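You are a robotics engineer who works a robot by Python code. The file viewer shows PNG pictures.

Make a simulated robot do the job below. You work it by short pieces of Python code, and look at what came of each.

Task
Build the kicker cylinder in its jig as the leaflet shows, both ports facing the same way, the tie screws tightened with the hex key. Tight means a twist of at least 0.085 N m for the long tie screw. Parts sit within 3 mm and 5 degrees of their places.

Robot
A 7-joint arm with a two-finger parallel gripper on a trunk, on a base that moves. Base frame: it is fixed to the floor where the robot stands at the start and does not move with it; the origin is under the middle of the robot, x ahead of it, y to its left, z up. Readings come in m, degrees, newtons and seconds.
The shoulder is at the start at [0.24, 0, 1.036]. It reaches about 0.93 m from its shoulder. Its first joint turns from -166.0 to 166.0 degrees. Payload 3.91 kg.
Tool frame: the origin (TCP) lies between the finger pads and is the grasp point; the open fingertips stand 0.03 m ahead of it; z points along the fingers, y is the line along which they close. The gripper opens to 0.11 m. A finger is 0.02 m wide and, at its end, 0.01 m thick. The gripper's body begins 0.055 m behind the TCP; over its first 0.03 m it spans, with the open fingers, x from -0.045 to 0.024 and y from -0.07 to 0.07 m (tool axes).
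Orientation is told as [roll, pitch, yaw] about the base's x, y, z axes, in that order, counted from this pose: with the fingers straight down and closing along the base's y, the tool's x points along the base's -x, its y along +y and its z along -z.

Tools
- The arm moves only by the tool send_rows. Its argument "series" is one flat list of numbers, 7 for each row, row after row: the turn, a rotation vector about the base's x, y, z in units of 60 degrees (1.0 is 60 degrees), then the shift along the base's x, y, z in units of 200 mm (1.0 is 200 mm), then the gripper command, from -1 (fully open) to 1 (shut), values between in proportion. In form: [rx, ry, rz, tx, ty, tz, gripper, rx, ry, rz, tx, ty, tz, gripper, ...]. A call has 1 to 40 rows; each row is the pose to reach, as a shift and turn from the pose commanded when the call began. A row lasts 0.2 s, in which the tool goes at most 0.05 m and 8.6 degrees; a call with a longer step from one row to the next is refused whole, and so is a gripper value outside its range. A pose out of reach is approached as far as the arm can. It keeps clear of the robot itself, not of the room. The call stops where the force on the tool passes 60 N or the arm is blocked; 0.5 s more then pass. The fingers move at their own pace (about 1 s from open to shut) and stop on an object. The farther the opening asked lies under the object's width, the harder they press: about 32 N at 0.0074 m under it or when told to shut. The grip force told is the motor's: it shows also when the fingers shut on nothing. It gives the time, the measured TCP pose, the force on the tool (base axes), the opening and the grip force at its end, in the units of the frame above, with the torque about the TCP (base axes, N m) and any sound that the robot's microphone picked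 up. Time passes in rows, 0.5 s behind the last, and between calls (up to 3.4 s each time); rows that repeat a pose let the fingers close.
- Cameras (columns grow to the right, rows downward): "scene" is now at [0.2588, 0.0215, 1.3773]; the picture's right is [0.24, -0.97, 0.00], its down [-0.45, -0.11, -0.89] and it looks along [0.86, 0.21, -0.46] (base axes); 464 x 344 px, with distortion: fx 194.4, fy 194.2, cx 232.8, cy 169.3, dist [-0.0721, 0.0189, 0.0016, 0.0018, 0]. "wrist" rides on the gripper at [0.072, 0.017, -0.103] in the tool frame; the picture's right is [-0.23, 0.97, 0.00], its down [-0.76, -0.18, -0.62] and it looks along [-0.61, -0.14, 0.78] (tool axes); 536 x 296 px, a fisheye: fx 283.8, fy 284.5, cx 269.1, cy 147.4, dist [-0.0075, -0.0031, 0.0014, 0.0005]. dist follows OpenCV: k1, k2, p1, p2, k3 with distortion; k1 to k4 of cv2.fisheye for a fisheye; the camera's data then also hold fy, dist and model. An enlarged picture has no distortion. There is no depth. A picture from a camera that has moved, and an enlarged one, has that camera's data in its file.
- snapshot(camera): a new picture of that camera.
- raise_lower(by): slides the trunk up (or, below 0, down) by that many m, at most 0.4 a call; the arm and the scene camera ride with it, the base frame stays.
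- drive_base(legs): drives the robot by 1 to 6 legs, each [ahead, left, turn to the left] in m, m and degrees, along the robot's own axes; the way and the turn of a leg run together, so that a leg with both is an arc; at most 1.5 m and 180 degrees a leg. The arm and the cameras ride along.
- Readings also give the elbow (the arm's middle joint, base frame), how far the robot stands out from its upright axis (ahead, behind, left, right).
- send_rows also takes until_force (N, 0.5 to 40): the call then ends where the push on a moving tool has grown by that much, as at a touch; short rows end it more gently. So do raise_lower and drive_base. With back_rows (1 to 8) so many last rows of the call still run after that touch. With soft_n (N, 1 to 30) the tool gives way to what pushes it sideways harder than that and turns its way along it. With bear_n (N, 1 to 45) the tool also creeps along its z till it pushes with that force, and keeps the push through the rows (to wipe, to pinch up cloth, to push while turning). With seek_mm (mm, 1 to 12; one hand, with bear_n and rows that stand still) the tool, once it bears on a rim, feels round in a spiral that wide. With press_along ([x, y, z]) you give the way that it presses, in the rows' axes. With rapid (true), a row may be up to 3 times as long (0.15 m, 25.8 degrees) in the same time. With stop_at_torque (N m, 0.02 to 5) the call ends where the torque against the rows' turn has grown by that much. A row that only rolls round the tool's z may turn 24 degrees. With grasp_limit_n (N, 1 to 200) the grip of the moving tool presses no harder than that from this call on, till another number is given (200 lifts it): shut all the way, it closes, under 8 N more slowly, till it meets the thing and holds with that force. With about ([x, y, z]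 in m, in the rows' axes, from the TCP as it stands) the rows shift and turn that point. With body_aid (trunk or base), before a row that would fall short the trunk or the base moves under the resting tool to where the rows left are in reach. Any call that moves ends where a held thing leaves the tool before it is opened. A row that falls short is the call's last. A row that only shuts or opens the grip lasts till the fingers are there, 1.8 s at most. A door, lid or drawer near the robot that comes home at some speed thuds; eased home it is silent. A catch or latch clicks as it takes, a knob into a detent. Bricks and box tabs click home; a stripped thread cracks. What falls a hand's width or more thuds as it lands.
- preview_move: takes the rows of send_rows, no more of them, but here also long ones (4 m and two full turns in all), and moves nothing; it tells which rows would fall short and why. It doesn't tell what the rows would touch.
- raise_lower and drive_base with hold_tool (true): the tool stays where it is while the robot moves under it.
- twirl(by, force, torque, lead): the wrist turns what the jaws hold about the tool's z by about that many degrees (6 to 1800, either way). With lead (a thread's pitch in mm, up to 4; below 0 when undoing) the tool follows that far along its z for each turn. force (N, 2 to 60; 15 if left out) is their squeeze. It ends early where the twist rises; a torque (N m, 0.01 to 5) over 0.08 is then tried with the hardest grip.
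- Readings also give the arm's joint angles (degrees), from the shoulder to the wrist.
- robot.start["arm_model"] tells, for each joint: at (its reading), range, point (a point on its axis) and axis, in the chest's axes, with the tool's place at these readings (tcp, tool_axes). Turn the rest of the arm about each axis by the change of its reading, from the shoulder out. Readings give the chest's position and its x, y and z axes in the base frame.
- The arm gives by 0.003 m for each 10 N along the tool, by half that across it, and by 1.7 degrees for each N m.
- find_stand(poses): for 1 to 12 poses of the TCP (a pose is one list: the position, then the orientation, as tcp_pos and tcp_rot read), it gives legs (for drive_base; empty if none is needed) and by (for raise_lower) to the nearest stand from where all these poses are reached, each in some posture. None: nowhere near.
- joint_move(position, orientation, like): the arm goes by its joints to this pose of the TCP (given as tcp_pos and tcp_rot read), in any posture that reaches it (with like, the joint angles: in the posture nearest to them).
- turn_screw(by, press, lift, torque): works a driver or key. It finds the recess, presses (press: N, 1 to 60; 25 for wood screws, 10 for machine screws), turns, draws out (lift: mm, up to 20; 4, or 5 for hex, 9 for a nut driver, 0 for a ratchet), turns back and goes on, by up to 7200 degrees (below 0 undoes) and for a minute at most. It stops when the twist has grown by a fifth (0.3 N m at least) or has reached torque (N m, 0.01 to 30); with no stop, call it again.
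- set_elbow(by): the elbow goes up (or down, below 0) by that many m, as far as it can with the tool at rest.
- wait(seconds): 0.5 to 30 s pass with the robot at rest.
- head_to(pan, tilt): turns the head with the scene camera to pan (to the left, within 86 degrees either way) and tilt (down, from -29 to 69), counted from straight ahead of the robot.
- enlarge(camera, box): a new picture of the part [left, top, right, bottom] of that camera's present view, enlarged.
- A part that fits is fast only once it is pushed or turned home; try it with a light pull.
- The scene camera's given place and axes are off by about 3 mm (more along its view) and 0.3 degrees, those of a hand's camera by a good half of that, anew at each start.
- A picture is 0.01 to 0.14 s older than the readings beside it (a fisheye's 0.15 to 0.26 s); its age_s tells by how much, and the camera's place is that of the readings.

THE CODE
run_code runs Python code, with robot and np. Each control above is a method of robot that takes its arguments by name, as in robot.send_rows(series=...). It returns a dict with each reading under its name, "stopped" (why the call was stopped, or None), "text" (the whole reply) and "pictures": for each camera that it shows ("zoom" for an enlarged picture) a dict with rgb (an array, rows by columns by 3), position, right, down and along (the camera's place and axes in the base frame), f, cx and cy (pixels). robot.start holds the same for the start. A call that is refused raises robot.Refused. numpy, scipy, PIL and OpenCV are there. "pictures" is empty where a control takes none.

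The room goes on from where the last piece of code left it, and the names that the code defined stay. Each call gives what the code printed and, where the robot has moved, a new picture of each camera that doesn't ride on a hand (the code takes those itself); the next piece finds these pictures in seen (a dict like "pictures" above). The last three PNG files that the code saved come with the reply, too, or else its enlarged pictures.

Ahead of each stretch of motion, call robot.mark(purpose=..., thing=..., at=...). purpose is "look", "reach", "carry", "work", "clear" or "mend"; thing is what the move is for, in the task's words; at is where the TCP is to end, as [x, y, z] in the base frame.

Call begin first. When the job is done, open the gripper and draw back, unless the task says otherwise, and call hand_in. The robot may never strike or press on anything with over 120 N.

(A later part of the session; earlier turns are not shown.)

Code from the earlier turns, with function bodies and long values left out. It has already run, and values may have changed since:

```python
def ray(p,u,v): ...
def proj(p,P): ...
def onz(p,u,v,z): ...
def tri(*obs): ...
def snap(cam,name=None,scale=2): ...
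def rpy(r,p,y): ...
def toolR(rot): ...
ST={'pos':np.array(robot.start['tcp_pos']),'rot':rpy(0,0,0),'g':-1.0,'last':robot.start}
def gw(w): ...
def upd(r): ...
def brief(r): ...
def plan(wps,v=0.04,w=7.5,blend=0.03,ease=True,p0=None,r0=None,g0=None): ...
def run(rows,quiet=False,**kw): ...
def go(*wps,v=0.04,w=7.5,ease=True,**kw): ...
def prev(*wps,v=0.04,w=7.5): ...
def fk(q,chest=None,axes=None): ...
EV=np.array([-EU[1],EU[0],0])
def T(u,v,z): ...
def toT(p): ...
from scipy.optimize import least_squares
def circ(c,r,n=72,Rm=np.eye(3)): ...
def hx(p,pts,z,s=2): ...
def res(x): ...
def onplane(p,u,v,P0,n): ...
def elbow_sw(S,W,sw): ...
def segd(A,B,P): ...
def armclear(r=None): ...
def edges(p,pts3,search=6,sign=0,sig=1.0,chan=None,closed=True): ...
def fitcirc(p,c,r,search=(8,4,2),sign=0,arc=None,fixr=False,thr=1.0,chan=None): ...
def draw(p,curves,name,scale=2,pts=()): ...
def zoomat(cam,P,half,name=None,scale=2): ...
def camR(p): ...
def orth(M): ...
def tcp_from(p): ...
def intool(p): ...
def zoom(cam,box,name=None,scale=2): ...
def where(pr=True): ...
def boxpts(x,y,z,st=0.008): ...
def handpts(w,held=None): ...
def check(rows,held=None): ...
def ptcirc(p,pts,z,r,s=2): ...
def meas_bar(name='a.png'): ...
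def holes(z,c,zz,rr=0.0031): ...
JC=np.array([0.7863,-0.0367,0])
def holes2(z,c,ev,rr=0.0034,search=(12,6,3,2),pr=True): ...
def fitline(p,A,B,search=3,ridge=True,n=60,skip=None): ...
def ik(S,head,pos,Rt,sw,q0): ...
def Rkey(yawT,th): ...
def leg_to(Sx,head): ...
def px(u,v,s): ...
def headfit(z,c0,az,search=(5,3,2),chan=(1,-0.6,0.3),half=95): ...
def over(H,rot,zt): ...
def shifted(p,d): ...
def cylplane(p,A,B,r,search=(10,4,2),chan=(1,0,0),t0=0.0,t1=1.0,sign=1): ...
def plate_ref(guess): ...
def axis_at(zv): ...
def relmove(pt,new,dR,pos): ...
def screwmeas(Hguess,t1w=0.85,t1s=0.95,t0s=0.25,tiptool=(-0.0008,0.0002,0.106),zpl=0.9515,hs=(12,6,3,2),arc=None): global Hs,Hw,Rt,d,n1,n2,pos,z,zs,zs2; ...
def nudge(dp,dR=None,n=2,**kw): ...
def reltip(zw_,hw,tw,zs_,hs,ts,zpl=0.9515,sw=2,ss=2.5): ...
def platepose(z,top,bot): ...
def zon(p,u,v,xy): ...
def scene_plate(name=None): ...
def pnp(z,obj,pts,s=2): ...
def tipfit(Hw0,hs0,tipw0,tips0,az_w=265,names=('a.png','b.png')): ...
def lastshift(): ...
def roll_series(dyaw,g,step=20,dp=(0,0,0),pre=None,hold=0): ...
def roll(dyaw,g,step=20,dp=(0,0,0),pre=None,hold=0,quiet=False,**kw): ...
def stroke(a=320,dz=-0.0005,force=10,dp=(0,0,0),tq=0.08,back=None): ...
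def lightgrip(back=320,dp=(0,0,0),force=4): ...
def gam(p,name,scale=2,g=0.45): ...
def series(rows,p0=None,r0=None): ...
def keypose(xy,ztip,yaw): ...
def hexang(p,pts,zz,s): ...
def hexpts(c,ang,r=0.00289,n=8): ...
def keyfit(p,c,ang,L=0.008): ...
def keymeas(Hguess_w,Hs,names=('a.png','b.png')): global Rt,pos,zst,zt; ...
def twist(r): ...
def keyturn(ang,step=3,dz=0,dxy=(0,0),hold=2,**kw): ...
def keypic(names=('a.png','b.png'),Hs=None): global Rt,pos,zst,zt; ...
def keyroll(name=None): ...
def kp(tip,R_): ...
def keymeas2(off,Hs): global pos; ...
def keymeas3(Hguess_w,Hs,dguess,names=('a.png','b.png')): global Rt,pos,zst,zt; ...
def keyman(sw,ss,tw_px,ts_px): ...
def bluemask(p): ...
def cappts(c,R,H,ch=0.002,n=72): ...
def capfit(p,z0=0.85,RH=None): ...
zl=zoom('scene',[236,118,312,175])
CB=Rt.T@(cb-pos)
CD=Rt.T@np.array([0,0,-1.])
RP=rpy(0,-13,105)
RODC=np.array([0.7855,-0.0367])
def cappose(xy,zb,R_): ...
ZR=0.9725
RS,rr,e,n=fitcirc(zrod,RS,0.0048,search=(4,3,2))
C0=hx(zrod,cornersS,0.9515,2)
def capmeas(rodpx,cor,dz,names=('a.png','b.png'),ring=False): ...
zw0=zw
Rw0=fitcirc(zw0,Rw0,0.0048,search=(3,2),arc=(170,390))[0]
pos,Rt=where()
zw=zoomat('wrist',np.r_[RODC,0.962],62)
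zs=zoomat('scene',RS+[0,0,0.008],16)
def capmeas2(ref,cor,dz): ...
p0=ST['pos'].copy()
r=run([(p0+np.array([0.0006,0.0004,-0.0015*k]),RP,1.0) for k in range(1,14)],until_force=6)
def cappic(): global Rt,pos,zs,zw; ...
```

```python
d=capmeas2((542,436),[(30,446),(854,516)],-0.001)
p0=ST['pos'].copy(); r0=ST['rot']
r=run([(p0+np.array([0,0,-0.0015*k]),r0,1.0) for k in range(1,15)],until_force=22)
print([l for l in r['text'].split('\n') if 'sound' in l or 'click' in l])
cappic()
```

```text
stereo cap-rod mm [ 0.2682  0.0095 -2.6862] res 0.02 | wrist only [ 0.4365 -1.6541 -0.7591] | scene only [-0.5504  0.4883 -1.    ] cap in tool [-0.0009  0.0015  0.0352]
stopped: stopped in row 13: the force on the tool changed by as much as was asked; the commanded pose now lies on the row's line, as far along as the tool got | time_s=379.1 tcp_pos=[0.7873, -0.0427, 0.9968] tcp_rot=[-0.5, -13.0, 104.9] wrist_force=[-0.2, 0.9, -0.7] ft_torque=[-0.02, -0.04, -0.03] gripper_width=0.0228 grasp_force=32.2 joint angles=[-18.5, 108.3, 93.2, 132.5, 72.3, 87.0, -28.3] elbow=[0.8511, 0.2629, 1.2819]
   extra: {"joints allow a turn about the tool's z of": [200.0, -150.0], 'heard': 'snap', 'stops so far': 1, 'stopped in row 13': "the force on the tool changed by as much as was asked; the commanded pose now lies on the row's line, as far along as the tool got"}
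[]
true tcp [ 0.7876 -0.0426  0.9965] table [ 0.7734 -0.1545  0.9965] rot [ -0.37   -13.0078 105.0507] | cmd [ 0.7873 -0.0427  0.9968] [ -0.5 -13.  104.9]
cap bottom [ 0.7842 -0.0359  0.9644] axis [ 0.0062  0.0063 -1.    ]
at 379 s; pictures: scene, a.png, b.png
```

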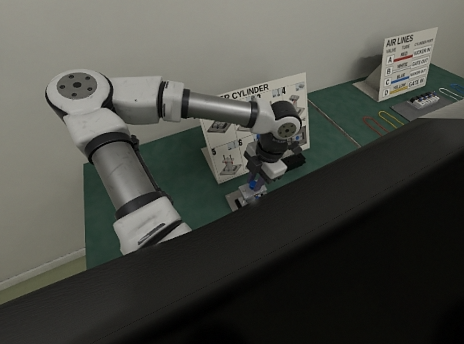

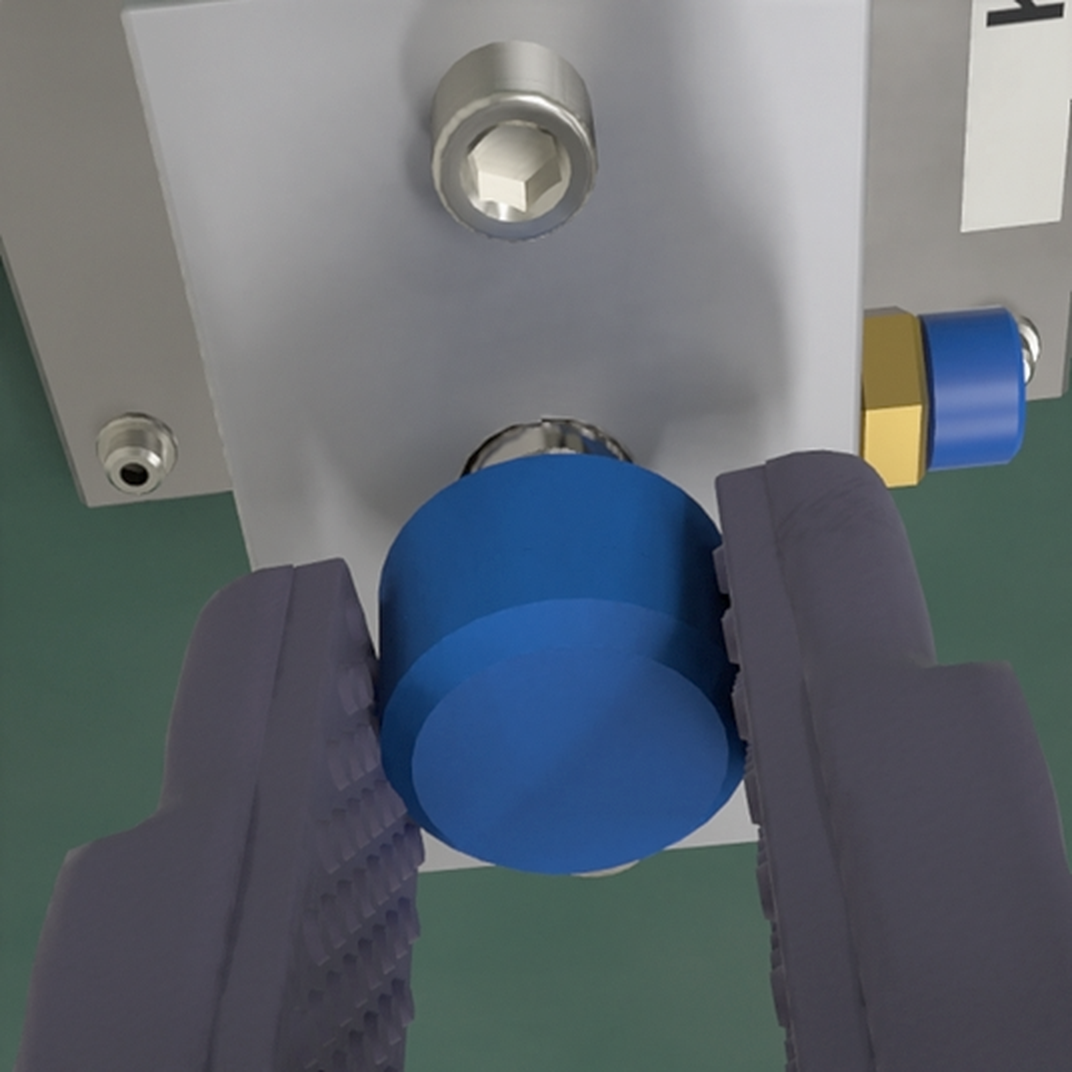

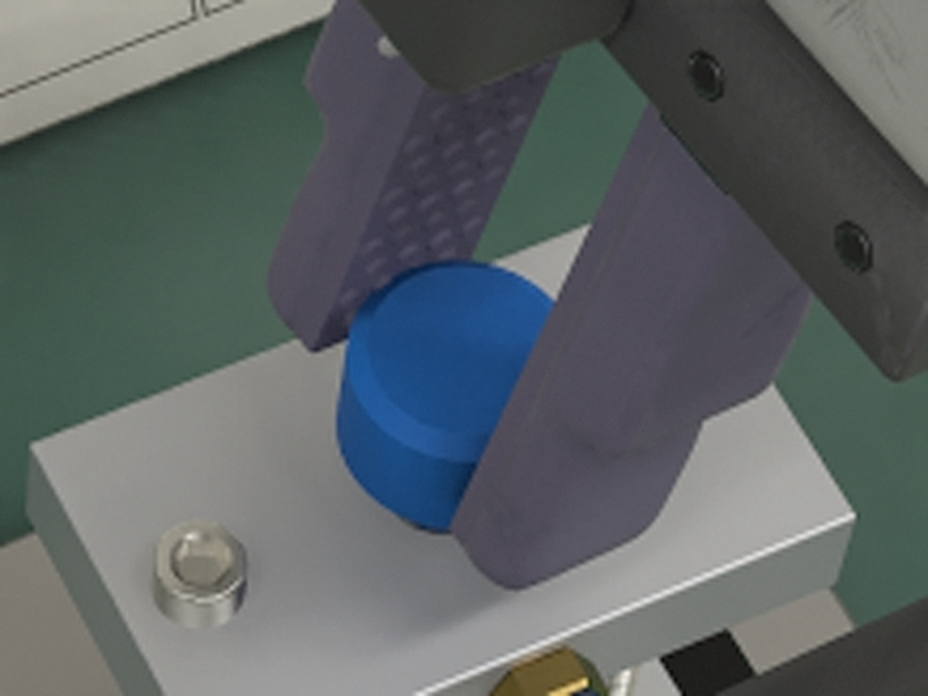

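```python
d=capmeas2((541,419),[(31,443),(854,513)],-0.009)
p0=ST['pos'].copy(); r0=ST['rot']; PSEAT=p0.copy()
rows=[(p0+np.array([0,0,0.001*k]),r0,1.0) for k in (1,2,3,4)]
r=run(rows+[rows[-1]]*2,until_force=4)
cappic()
```

```text
stereo cap-rod mm [ 0.2901 -0.0231 -9.171 ] res 0.00 | wrist only [ 0.3716 -0.9344 -8.1276] | scene only [ 0.1775  0.0501 -9.    ] cap in tool [-0.0004  0.0016  0.0342]
stopped: None | time_s=381.0 tcp_pos=[0.7869, -0.0426, 1.0021] tcp_rot=[0.1, -13.2, 104.9] wrist_force=[0.0, 0.7, -1.2] ft_torque=[0.0, -0.03, -0.01] gripper_width=0.0228 grasp_force=32.5 joint angles=[-18.7, 108.4, 92.7, 132.1, 71.5, 87.4, -27.7] elbow=[0.8497, 0.2624, 1.2815]
   extra: {'mean force': [-0.04, 0.2, -1.1], "joints allow a turn about the tool's z of": [200.0, -150.0], 'stops so far': 1}
true tcp [ 0.7884 -0.0433  1.0016] table [ 0.7742 -0.1554  1.0016] rot [  0.0912 -13.2214 104.9518] | cmd [ 0.7873 -0.0427  1.0008] [ -0.5 -13.  104.9]
cap bottom [ 0.7848 -0.0366  0.9695] axis [-0.0023  0.0079 -1.    ]
at 381 s; pictures: scene, a.png, b.png
```

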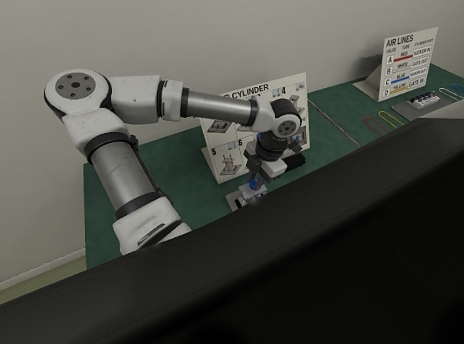

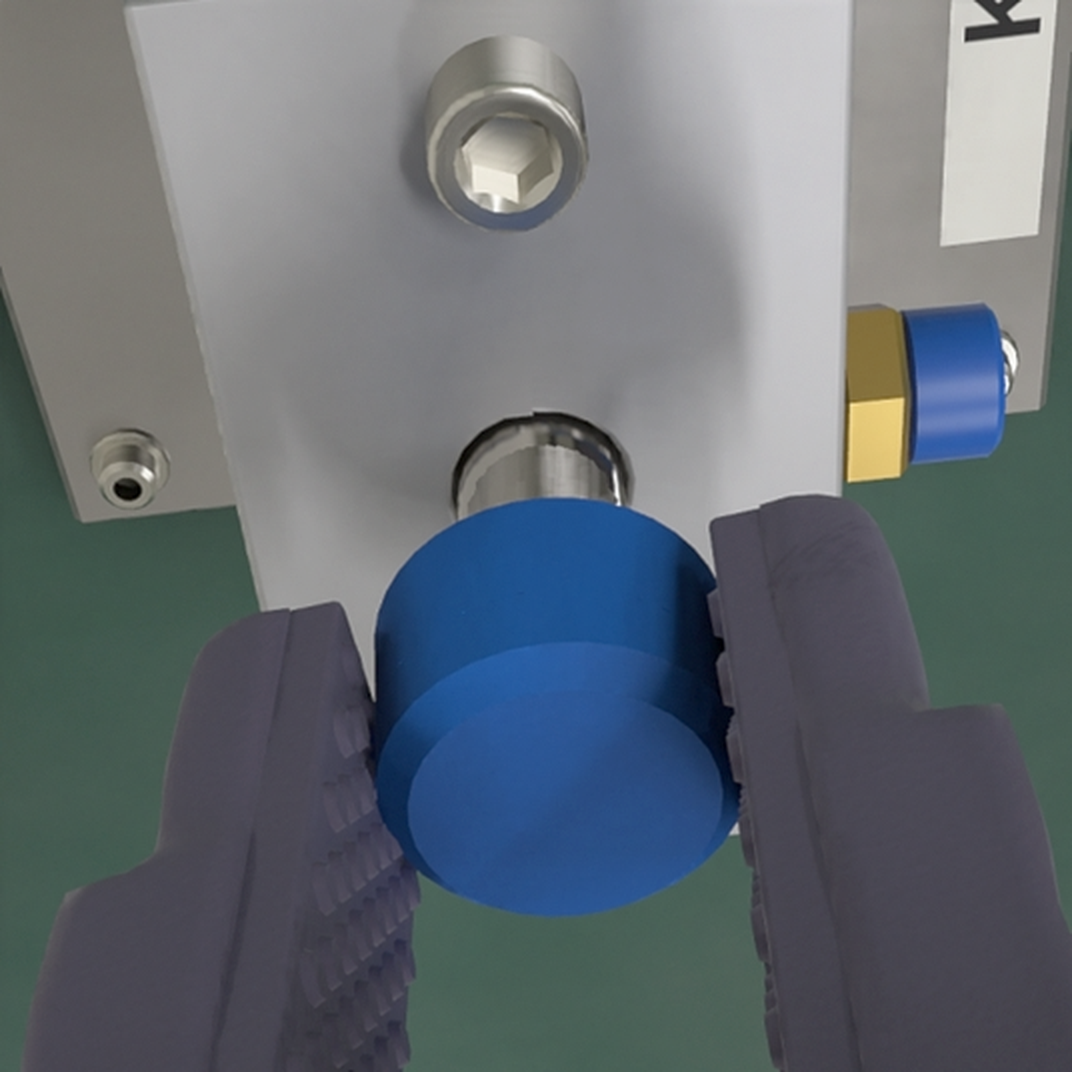

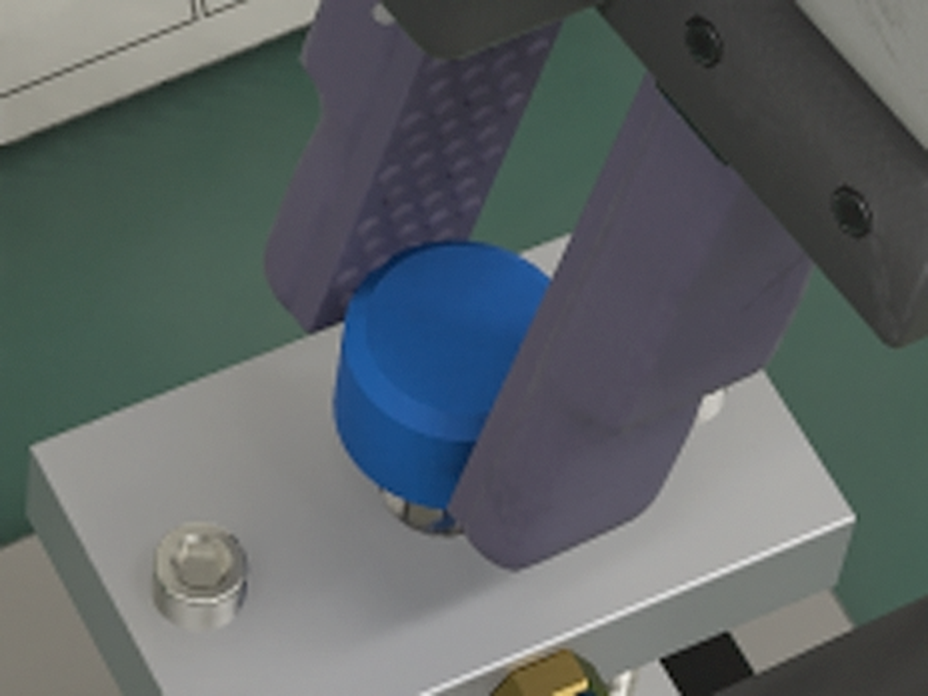

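```python
p0=ST['pos'].copy(); r0=ST['rot']
r=run([(p0+np.array([0,0,-0.001*k]),r0,1.0) for k in range(1,11)],until_force=5)
cappic()
```

```text
stopped: stopped in row 8: the force on the tool changed by as much as was asked; the commanded pose now lies on the row's line, as far along as the tool got | time_s=383.1 tcp_pos=[0.7866, -0.0432, 0.9987] tcp_rot=[0.1, -13.2, 104.9] wrist_force=[0.1, -0.1, -1.4] ft_torque=[-0.02, 0.0, 0.0] gripper_width=0.0228 grasp_force=32.6 joint angles=[-18.6, 108.2, 93.2, 132.3, 72.0, 87.1, -27.9] elbow=[0.849, 0.2613, 1.282]
   extra: {"joints allow a turn about the tool's z of": [200.0, -150.0], 'stops so far': 1, 'stopped in row 8': "the force on the tool changed by as much as was asked; the commanded pose now lies on the row's line, as far along as the tool got"}
true tcp [ 0.7856 -0.0427  0.9973] table [ 0.7715 -0.1543  0.9973] rot [  0.2047 -13.1449 104.96  ] | cmd [ 0.7866 -0.0432  0.9987] [  0.1 -13.2 104.9]
cap bottom [ 0.7819 -0.036   0.9652] axis [-0.0039  0.0061 -1.    ]
at 383 s; pictures: scene, a.png, b.png
```

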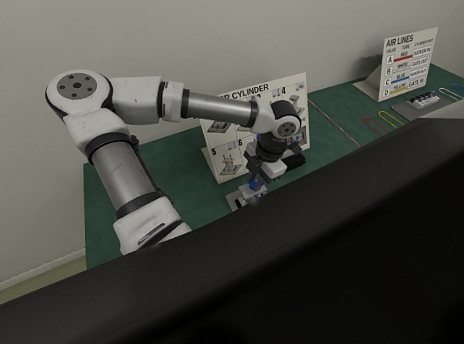

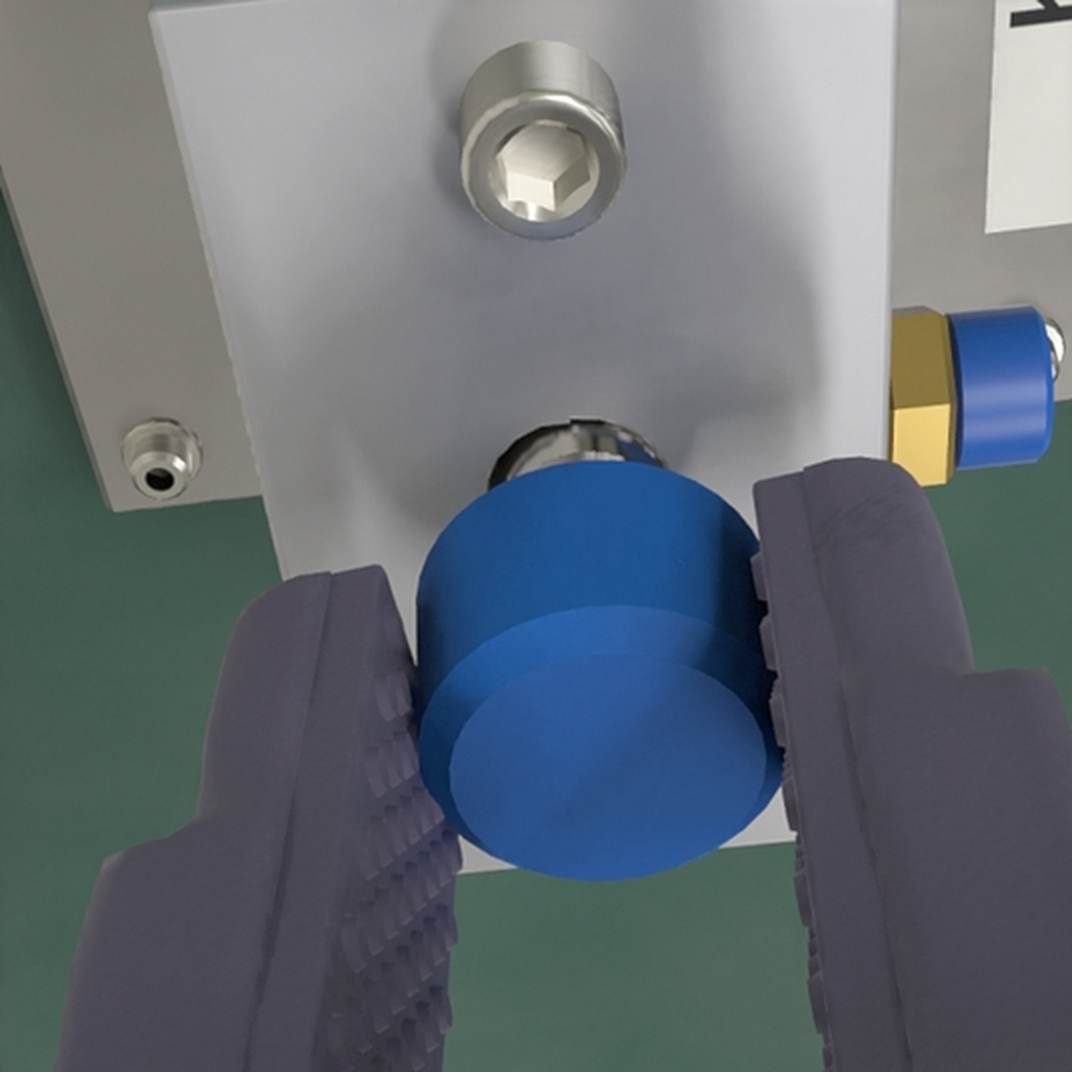

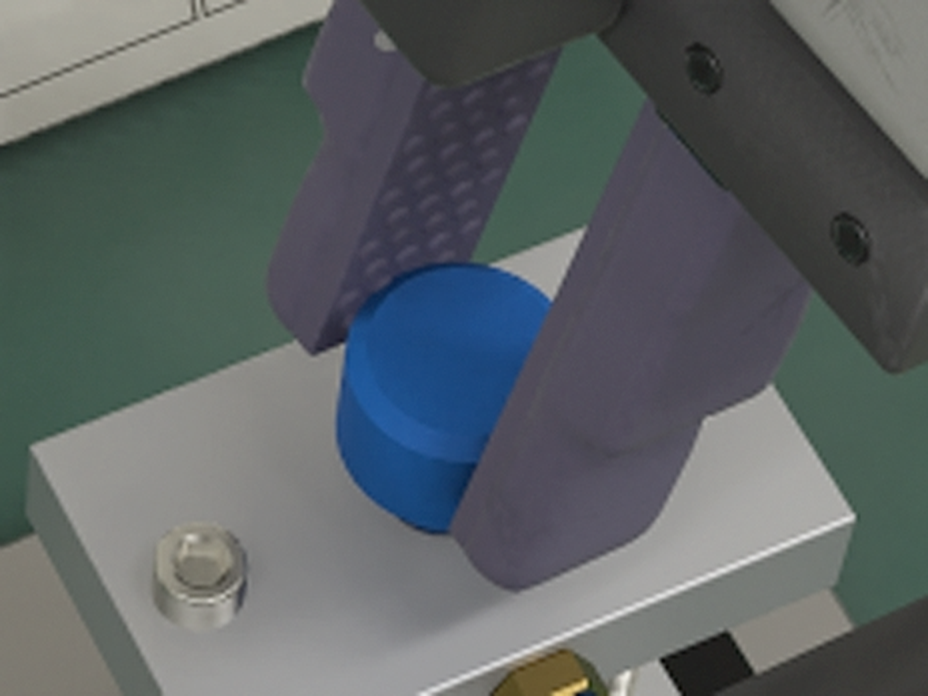

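```python
from PIL import Image
im=Image.fromarray(zl['rgb']); print(im.size)
im.crop((180,92,310,222)).resize((1170,1170),Image.BICUBIC).save('a.png')
im.crop((46,184,186,324)).resize((1120,1120),Image.BICUBIC).save('b.png')
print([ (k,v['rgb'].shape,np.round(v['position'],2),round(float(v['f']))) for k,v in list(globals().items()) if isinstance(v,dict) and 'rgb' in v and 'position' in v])
```

```text
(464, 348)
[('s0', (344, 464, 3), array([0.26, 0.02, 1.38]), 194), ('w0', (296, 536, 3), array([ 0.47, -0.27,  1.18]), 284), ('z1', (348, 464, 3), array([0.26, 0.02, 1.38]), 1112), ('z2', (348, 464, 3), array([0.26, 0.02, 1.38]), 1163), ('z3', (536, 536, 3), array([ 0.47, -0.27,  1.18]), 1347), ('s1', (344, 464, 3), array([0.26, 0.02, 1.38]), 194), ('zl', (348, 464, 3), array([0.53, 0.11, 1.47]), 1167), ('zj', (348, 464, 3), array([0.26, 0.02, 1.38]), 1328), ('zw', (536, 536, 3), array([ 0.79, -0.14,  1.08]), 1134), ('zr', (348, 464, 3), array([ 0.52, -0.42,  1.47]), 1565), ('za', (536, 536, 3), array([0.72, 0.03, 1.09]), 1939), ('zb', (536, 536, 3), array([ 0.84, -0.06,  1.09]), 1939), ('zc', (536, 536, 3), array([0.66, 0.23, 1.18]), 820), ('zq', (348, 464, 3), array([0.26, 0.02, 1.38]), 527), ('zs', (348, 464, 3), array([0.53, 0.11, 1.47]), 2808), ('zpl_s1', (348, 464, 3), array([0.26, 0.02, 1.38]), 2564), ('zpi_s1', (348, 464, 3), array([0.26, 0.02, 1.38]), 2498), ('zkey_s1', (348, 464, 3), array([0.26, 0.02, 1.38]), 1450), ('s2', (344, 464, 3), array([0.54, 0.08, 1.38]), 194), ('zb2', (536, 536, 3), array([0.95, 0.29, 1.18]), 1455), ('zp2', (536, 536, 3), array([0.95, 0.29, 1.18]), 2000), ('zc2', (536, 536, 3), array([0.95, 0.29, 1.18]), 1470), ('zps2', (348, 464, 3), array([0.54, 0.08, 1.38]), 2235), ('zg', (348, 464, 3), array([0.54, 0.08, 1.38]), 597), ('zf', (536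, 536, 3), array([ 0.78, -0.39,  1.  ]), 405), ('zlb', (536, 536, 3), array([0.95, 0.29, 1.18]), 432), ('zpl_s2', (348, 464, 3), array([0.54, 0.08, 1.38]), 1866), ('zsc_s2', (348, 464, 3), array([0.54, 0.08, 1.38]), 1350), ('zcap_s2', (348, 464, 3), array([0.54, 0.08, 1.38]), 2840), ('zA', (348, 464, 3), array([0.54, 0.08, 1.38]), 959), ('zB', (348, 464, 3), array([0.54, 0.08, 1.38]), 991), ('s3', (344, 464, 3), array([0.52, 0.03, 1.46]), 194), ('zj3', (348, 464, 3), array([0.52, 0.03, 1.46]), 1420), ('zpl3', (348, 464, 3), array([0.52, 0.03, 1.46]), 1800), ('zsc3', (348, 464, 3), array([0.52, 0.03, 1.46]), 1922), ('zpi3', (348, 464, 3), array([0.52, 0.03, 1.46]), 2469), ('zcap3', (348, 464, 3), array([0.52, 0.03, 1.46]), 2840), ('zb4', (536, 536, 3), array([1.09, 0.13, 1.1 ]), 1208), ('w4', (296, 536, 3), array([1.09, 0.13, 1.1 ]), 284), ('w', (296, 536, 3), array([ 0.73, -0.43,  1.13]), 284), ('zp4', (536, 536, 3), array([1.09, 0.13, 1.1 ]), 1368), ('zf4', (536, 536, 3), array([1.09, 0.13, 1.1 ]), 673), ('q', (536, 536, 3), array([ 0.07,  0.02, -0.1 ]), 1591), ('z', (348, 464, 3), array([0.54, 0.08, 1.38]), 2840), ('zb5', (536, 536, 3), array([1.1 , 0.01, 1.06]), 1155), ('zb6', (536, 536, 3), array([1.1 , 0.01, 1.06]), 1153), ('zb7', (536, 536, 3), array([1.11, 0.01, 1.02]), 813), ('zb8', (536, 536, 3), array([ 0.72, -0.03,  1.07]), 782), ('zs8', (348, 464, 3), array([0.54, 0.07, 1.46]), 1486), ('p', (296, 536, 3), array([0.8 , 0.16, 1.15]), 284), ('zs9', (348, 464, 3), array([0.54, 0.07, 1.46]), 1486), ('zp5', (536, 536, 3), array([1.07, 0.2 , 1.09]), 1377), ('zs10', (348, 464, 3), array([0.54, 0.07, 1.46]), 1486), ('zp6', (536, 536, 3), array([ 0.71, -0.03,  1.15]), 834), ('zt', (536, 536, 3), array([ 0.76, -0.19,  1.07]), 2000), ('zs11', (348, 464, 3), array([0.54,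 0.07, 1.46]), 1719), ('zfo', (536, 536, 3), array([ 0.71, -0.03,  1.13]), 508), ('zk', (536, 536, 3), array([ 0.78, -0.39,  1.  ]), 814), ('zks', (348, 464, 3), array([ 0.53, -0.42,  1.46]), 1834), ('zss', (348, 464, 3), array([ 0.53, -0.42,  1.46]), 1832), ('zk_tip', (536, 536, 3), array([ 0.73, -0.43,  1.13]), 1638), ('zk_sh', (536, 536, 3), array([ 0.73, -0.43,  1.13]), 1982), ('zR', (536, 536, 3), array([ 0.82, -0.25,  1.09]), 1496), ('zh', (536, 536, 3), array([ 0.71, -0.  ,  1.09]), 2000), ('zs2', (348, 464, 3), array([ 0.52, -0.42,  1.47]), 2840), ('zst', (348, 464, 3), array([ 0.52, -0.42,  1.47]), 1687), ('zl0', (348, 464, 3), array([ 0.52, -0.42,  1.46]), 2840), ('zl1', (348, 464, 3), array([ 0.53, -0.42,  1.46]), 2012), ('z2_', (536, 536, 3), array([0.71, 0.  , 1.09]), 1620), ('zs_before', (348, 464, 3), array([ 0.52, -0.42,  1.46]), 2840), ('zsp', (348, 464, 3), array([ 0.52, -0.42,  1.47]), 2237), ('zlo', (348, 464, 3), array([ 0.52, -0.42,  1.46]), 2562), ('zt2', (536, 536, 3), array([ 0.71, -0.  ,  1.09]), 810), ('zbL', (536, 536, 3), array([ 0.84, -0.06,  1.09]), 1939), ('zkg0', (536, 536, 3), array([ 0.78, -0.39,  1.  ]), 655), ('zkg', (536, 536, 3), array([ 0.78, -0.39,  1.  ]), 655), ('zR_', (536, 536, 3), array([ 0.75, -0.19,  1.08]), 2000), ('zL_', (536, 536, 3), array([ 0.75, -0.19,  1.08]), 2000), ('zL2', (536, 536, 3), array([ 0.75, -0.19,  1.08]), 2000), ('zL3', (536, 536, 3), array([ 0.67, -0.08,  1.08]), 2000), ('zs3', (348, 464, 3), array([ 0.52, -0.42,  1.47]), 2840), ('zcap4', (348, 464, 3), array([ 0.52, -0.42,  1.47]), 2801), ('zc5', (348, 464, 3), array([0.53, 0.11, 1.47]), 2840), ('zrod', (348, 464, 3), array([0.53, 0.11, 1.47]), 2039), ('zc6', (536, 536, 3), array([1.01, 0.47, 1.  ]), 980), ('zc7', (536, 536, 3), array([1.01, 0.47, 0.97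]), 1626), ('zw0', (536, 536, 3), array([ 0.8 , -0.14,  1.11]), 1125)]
at 383 s; pictures: a.png, b.png
```

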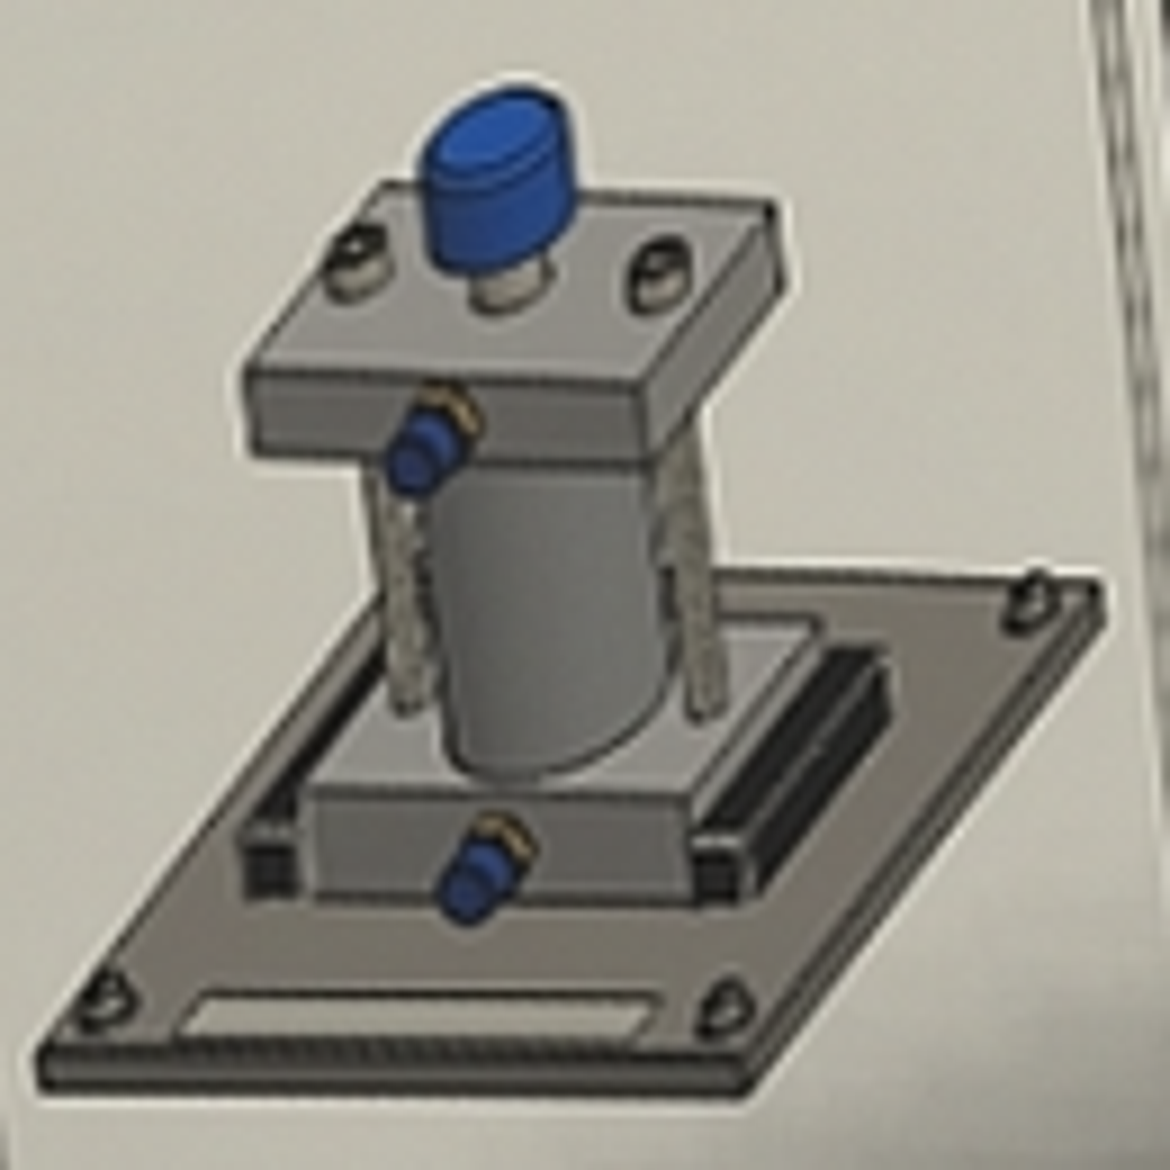

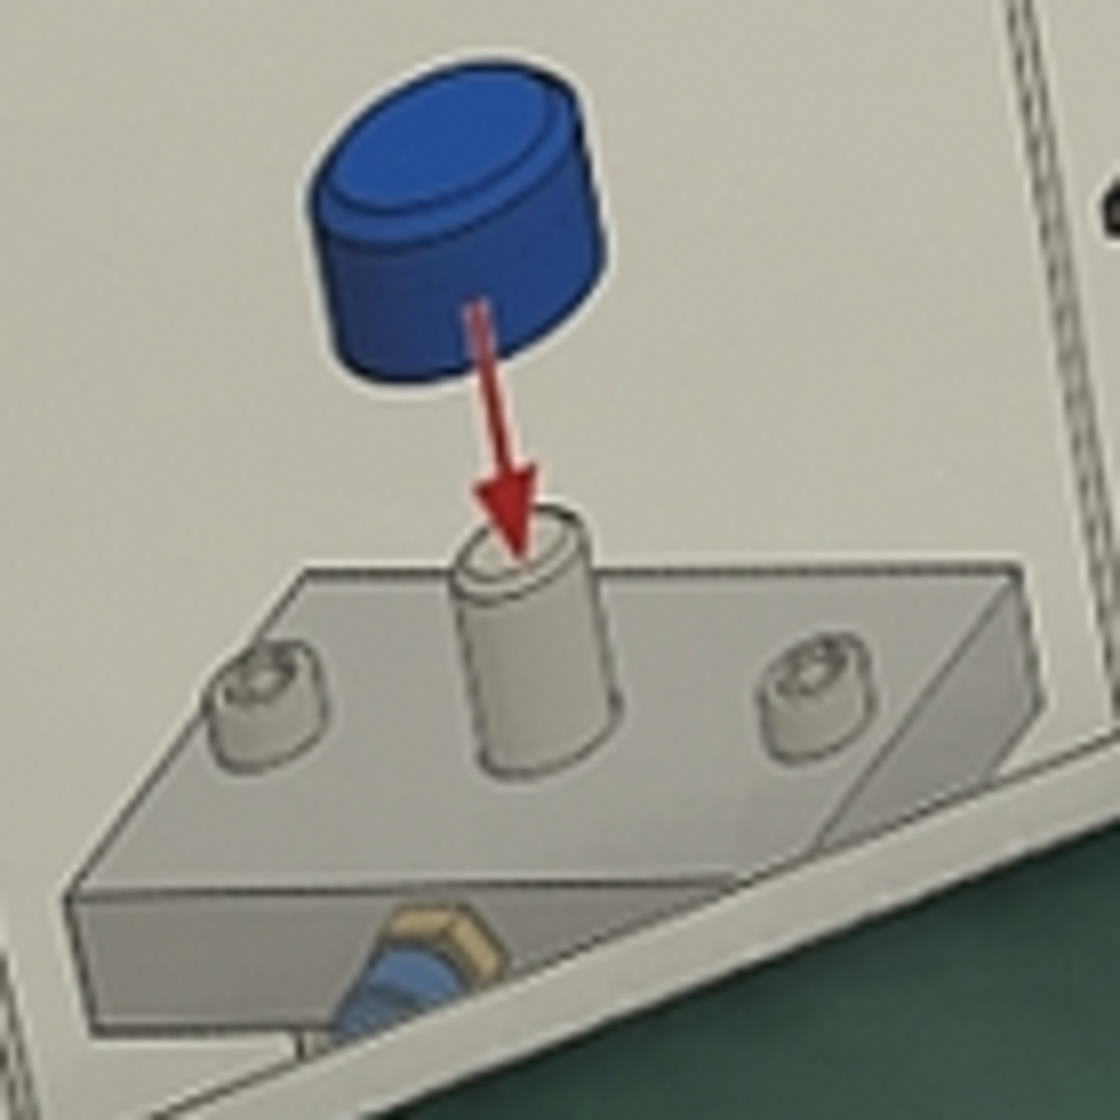

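```python
p0=ST['pos'].copy(); r0=ST['rot']
PE=p0+[0,0,0.11]+0.0*np.array(EV)
robot.mark(purpose='clear',thing='blue rod cap',at=[float(x) for x in PE])
rows=[(p0,r0,gw(0.046))]+plan([(p0+[0,0,0.03],r0,gw(0.05),0.02),(PE,r0,gw(0.08))],g0=gw(0.046))
check(rows); t=robot.preview_move(series=series(rows))['text']; print(t); assert 'every row' in t
r=run(rows)
pos,Rt=where()
zw=zoomat('wrist',np.r_[RODC,0.95],70); gam(zw,'a.png',2,0.8)
zs=zoomat('scene',np.r_[JC[:2],0.955],24); gam(zs,'b.png',2,0.8)
p=snap('wrist'); gam(p,'c.png',2,0.8)
```

```text
7 rows; clearances {'leaflet': 0.128, 'assy': 0.015, 'block': 0.181}
every row is in reach
stopped: None | time_s=385.3 tcp_pos=[0.7874, -0.0434, 1.1111] tcp_rot=[0.1, -12.7, 104.9] wrist_force=[0.5, 0.5, -0.6] ft_torque=[-0.01, 0.0, -0.01] gripper_width=0.0798 grasp_force=0.1 joint angles=[-21.6, 111.5, 75.7, 127.6, 58.9, 99.2, -25.7] elbow=[0.8356, 0.2743, 1.3105]
   extra: {"joints allow a turn about the tool's z of": [200.0, -150.0], 'stops so far': 1}
true tcp [ 0.7885 -0.0431  1.109 ] table [ 0.7743 -0.1551  1.109 ] rot [  0.1234 -12.736  104.9796] | cmd [ 0.7866 -0.0432  1.1087] [  0.1 -13.2 104.9]
at 385 s; pictures: scene, a.png, b.png, c.png
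```

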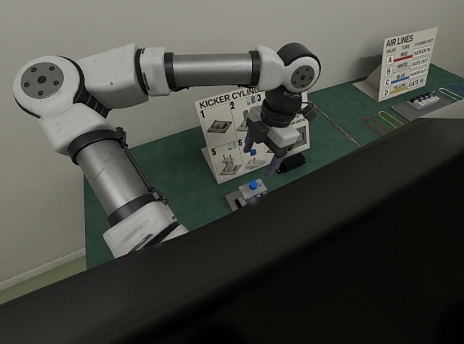

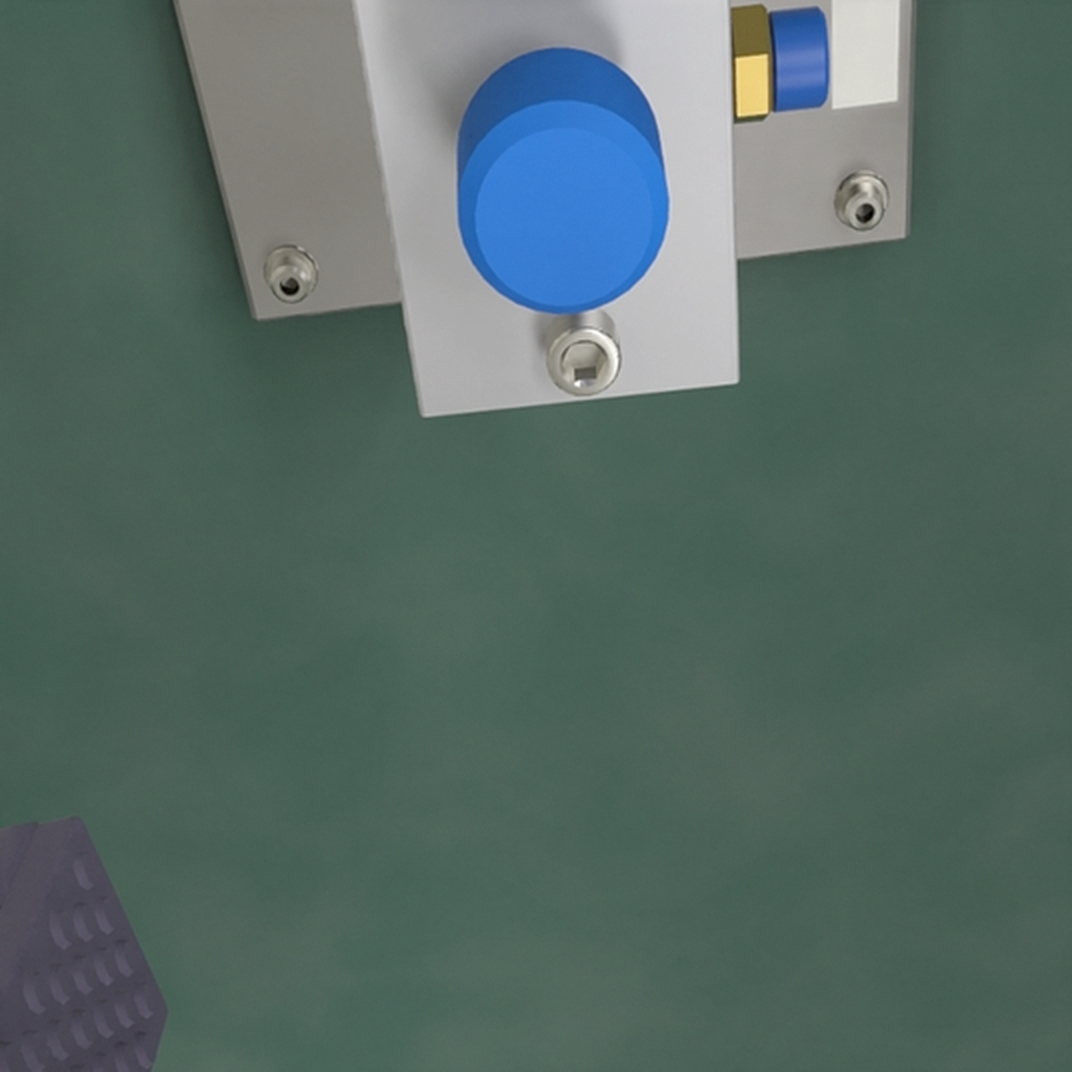

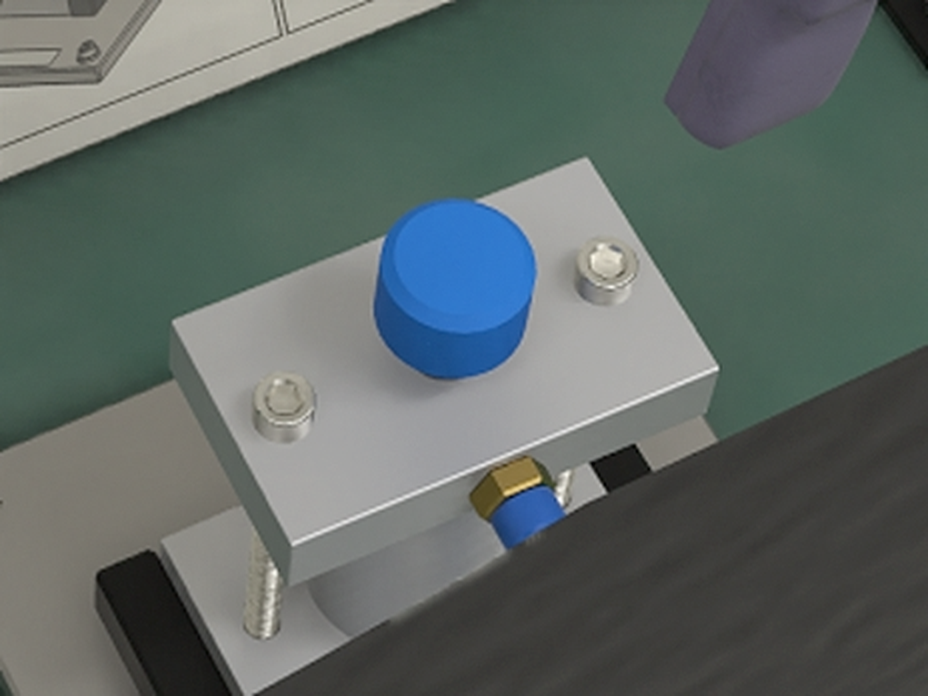

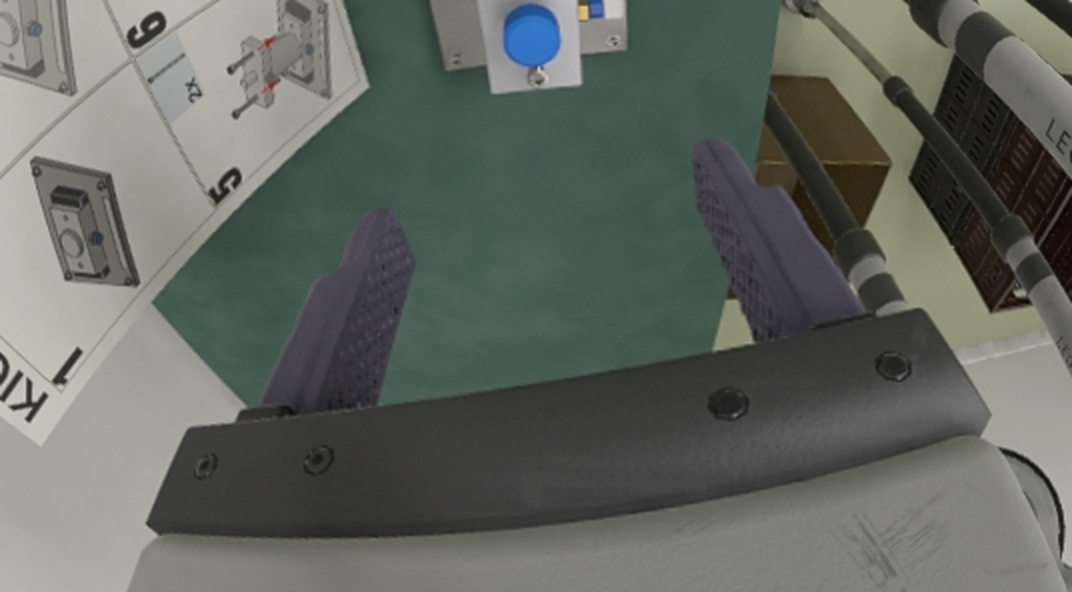

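```python
Cn=hx(zs,[(172,322),(291,545),(719,367),(587,156)],0.9515,2); ctr=Cn.mean(0)
print('plate centre',ctr,'front edge bearing',np.degrees(np.arctan2(*(Cn[1]-Cn[2])[1::-1]))-90)
for zb in (0.961,0.9625,0.964,0.9655):
    ct=fitcirc(zs,hx(zs,[(459,252)],zb+0.016,2)[0],0.010,search=(3,2),fixr=True,chan=(0,0,1))[0]; print('cap bottom',zb,'offset mm',(ct-ctr)[:2]*1000)
a=hx(zw,[(732,20),(739,382)],0.9515,2); b=hx(zw,[(913,20),(906,237)],0.858,2)
print('top plate edge',np.degrees(np.arctan2(*(a[1]-a[0])[1::-1])),'jig edge',np.degrees(np.arctan2(*(b[1]-b[0])[1::-1])))
zz=zoom('scene',[190,130,310,220]); gam(zz,'a.png',2,0.8)
```

```text
plate centre [ 0.7895 -0.0351  0.9515] front edge bearing 7.036175761458367
cap bottom 0.961 offset mm [ 0.6953 -0.428 ]
cap bottom 0.9625 offset mm [-0.082 -0.017]
cap bottom 0.964 offset mm [-0.8626  0.3975]
cap bottom 0.9655 offset mm [-1.6351  0.8119]
top plate edge 96.771950172288 jig edge 97.8235736993379
at 385 s; pictures: a.png
```

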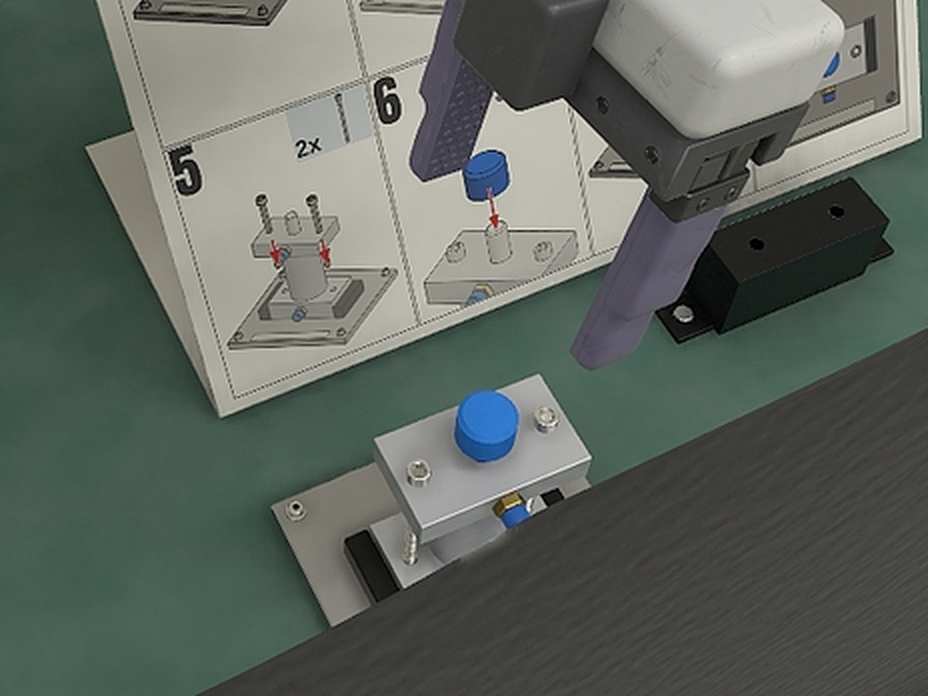

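Request:
hand_in()

```text
Handed in.
```

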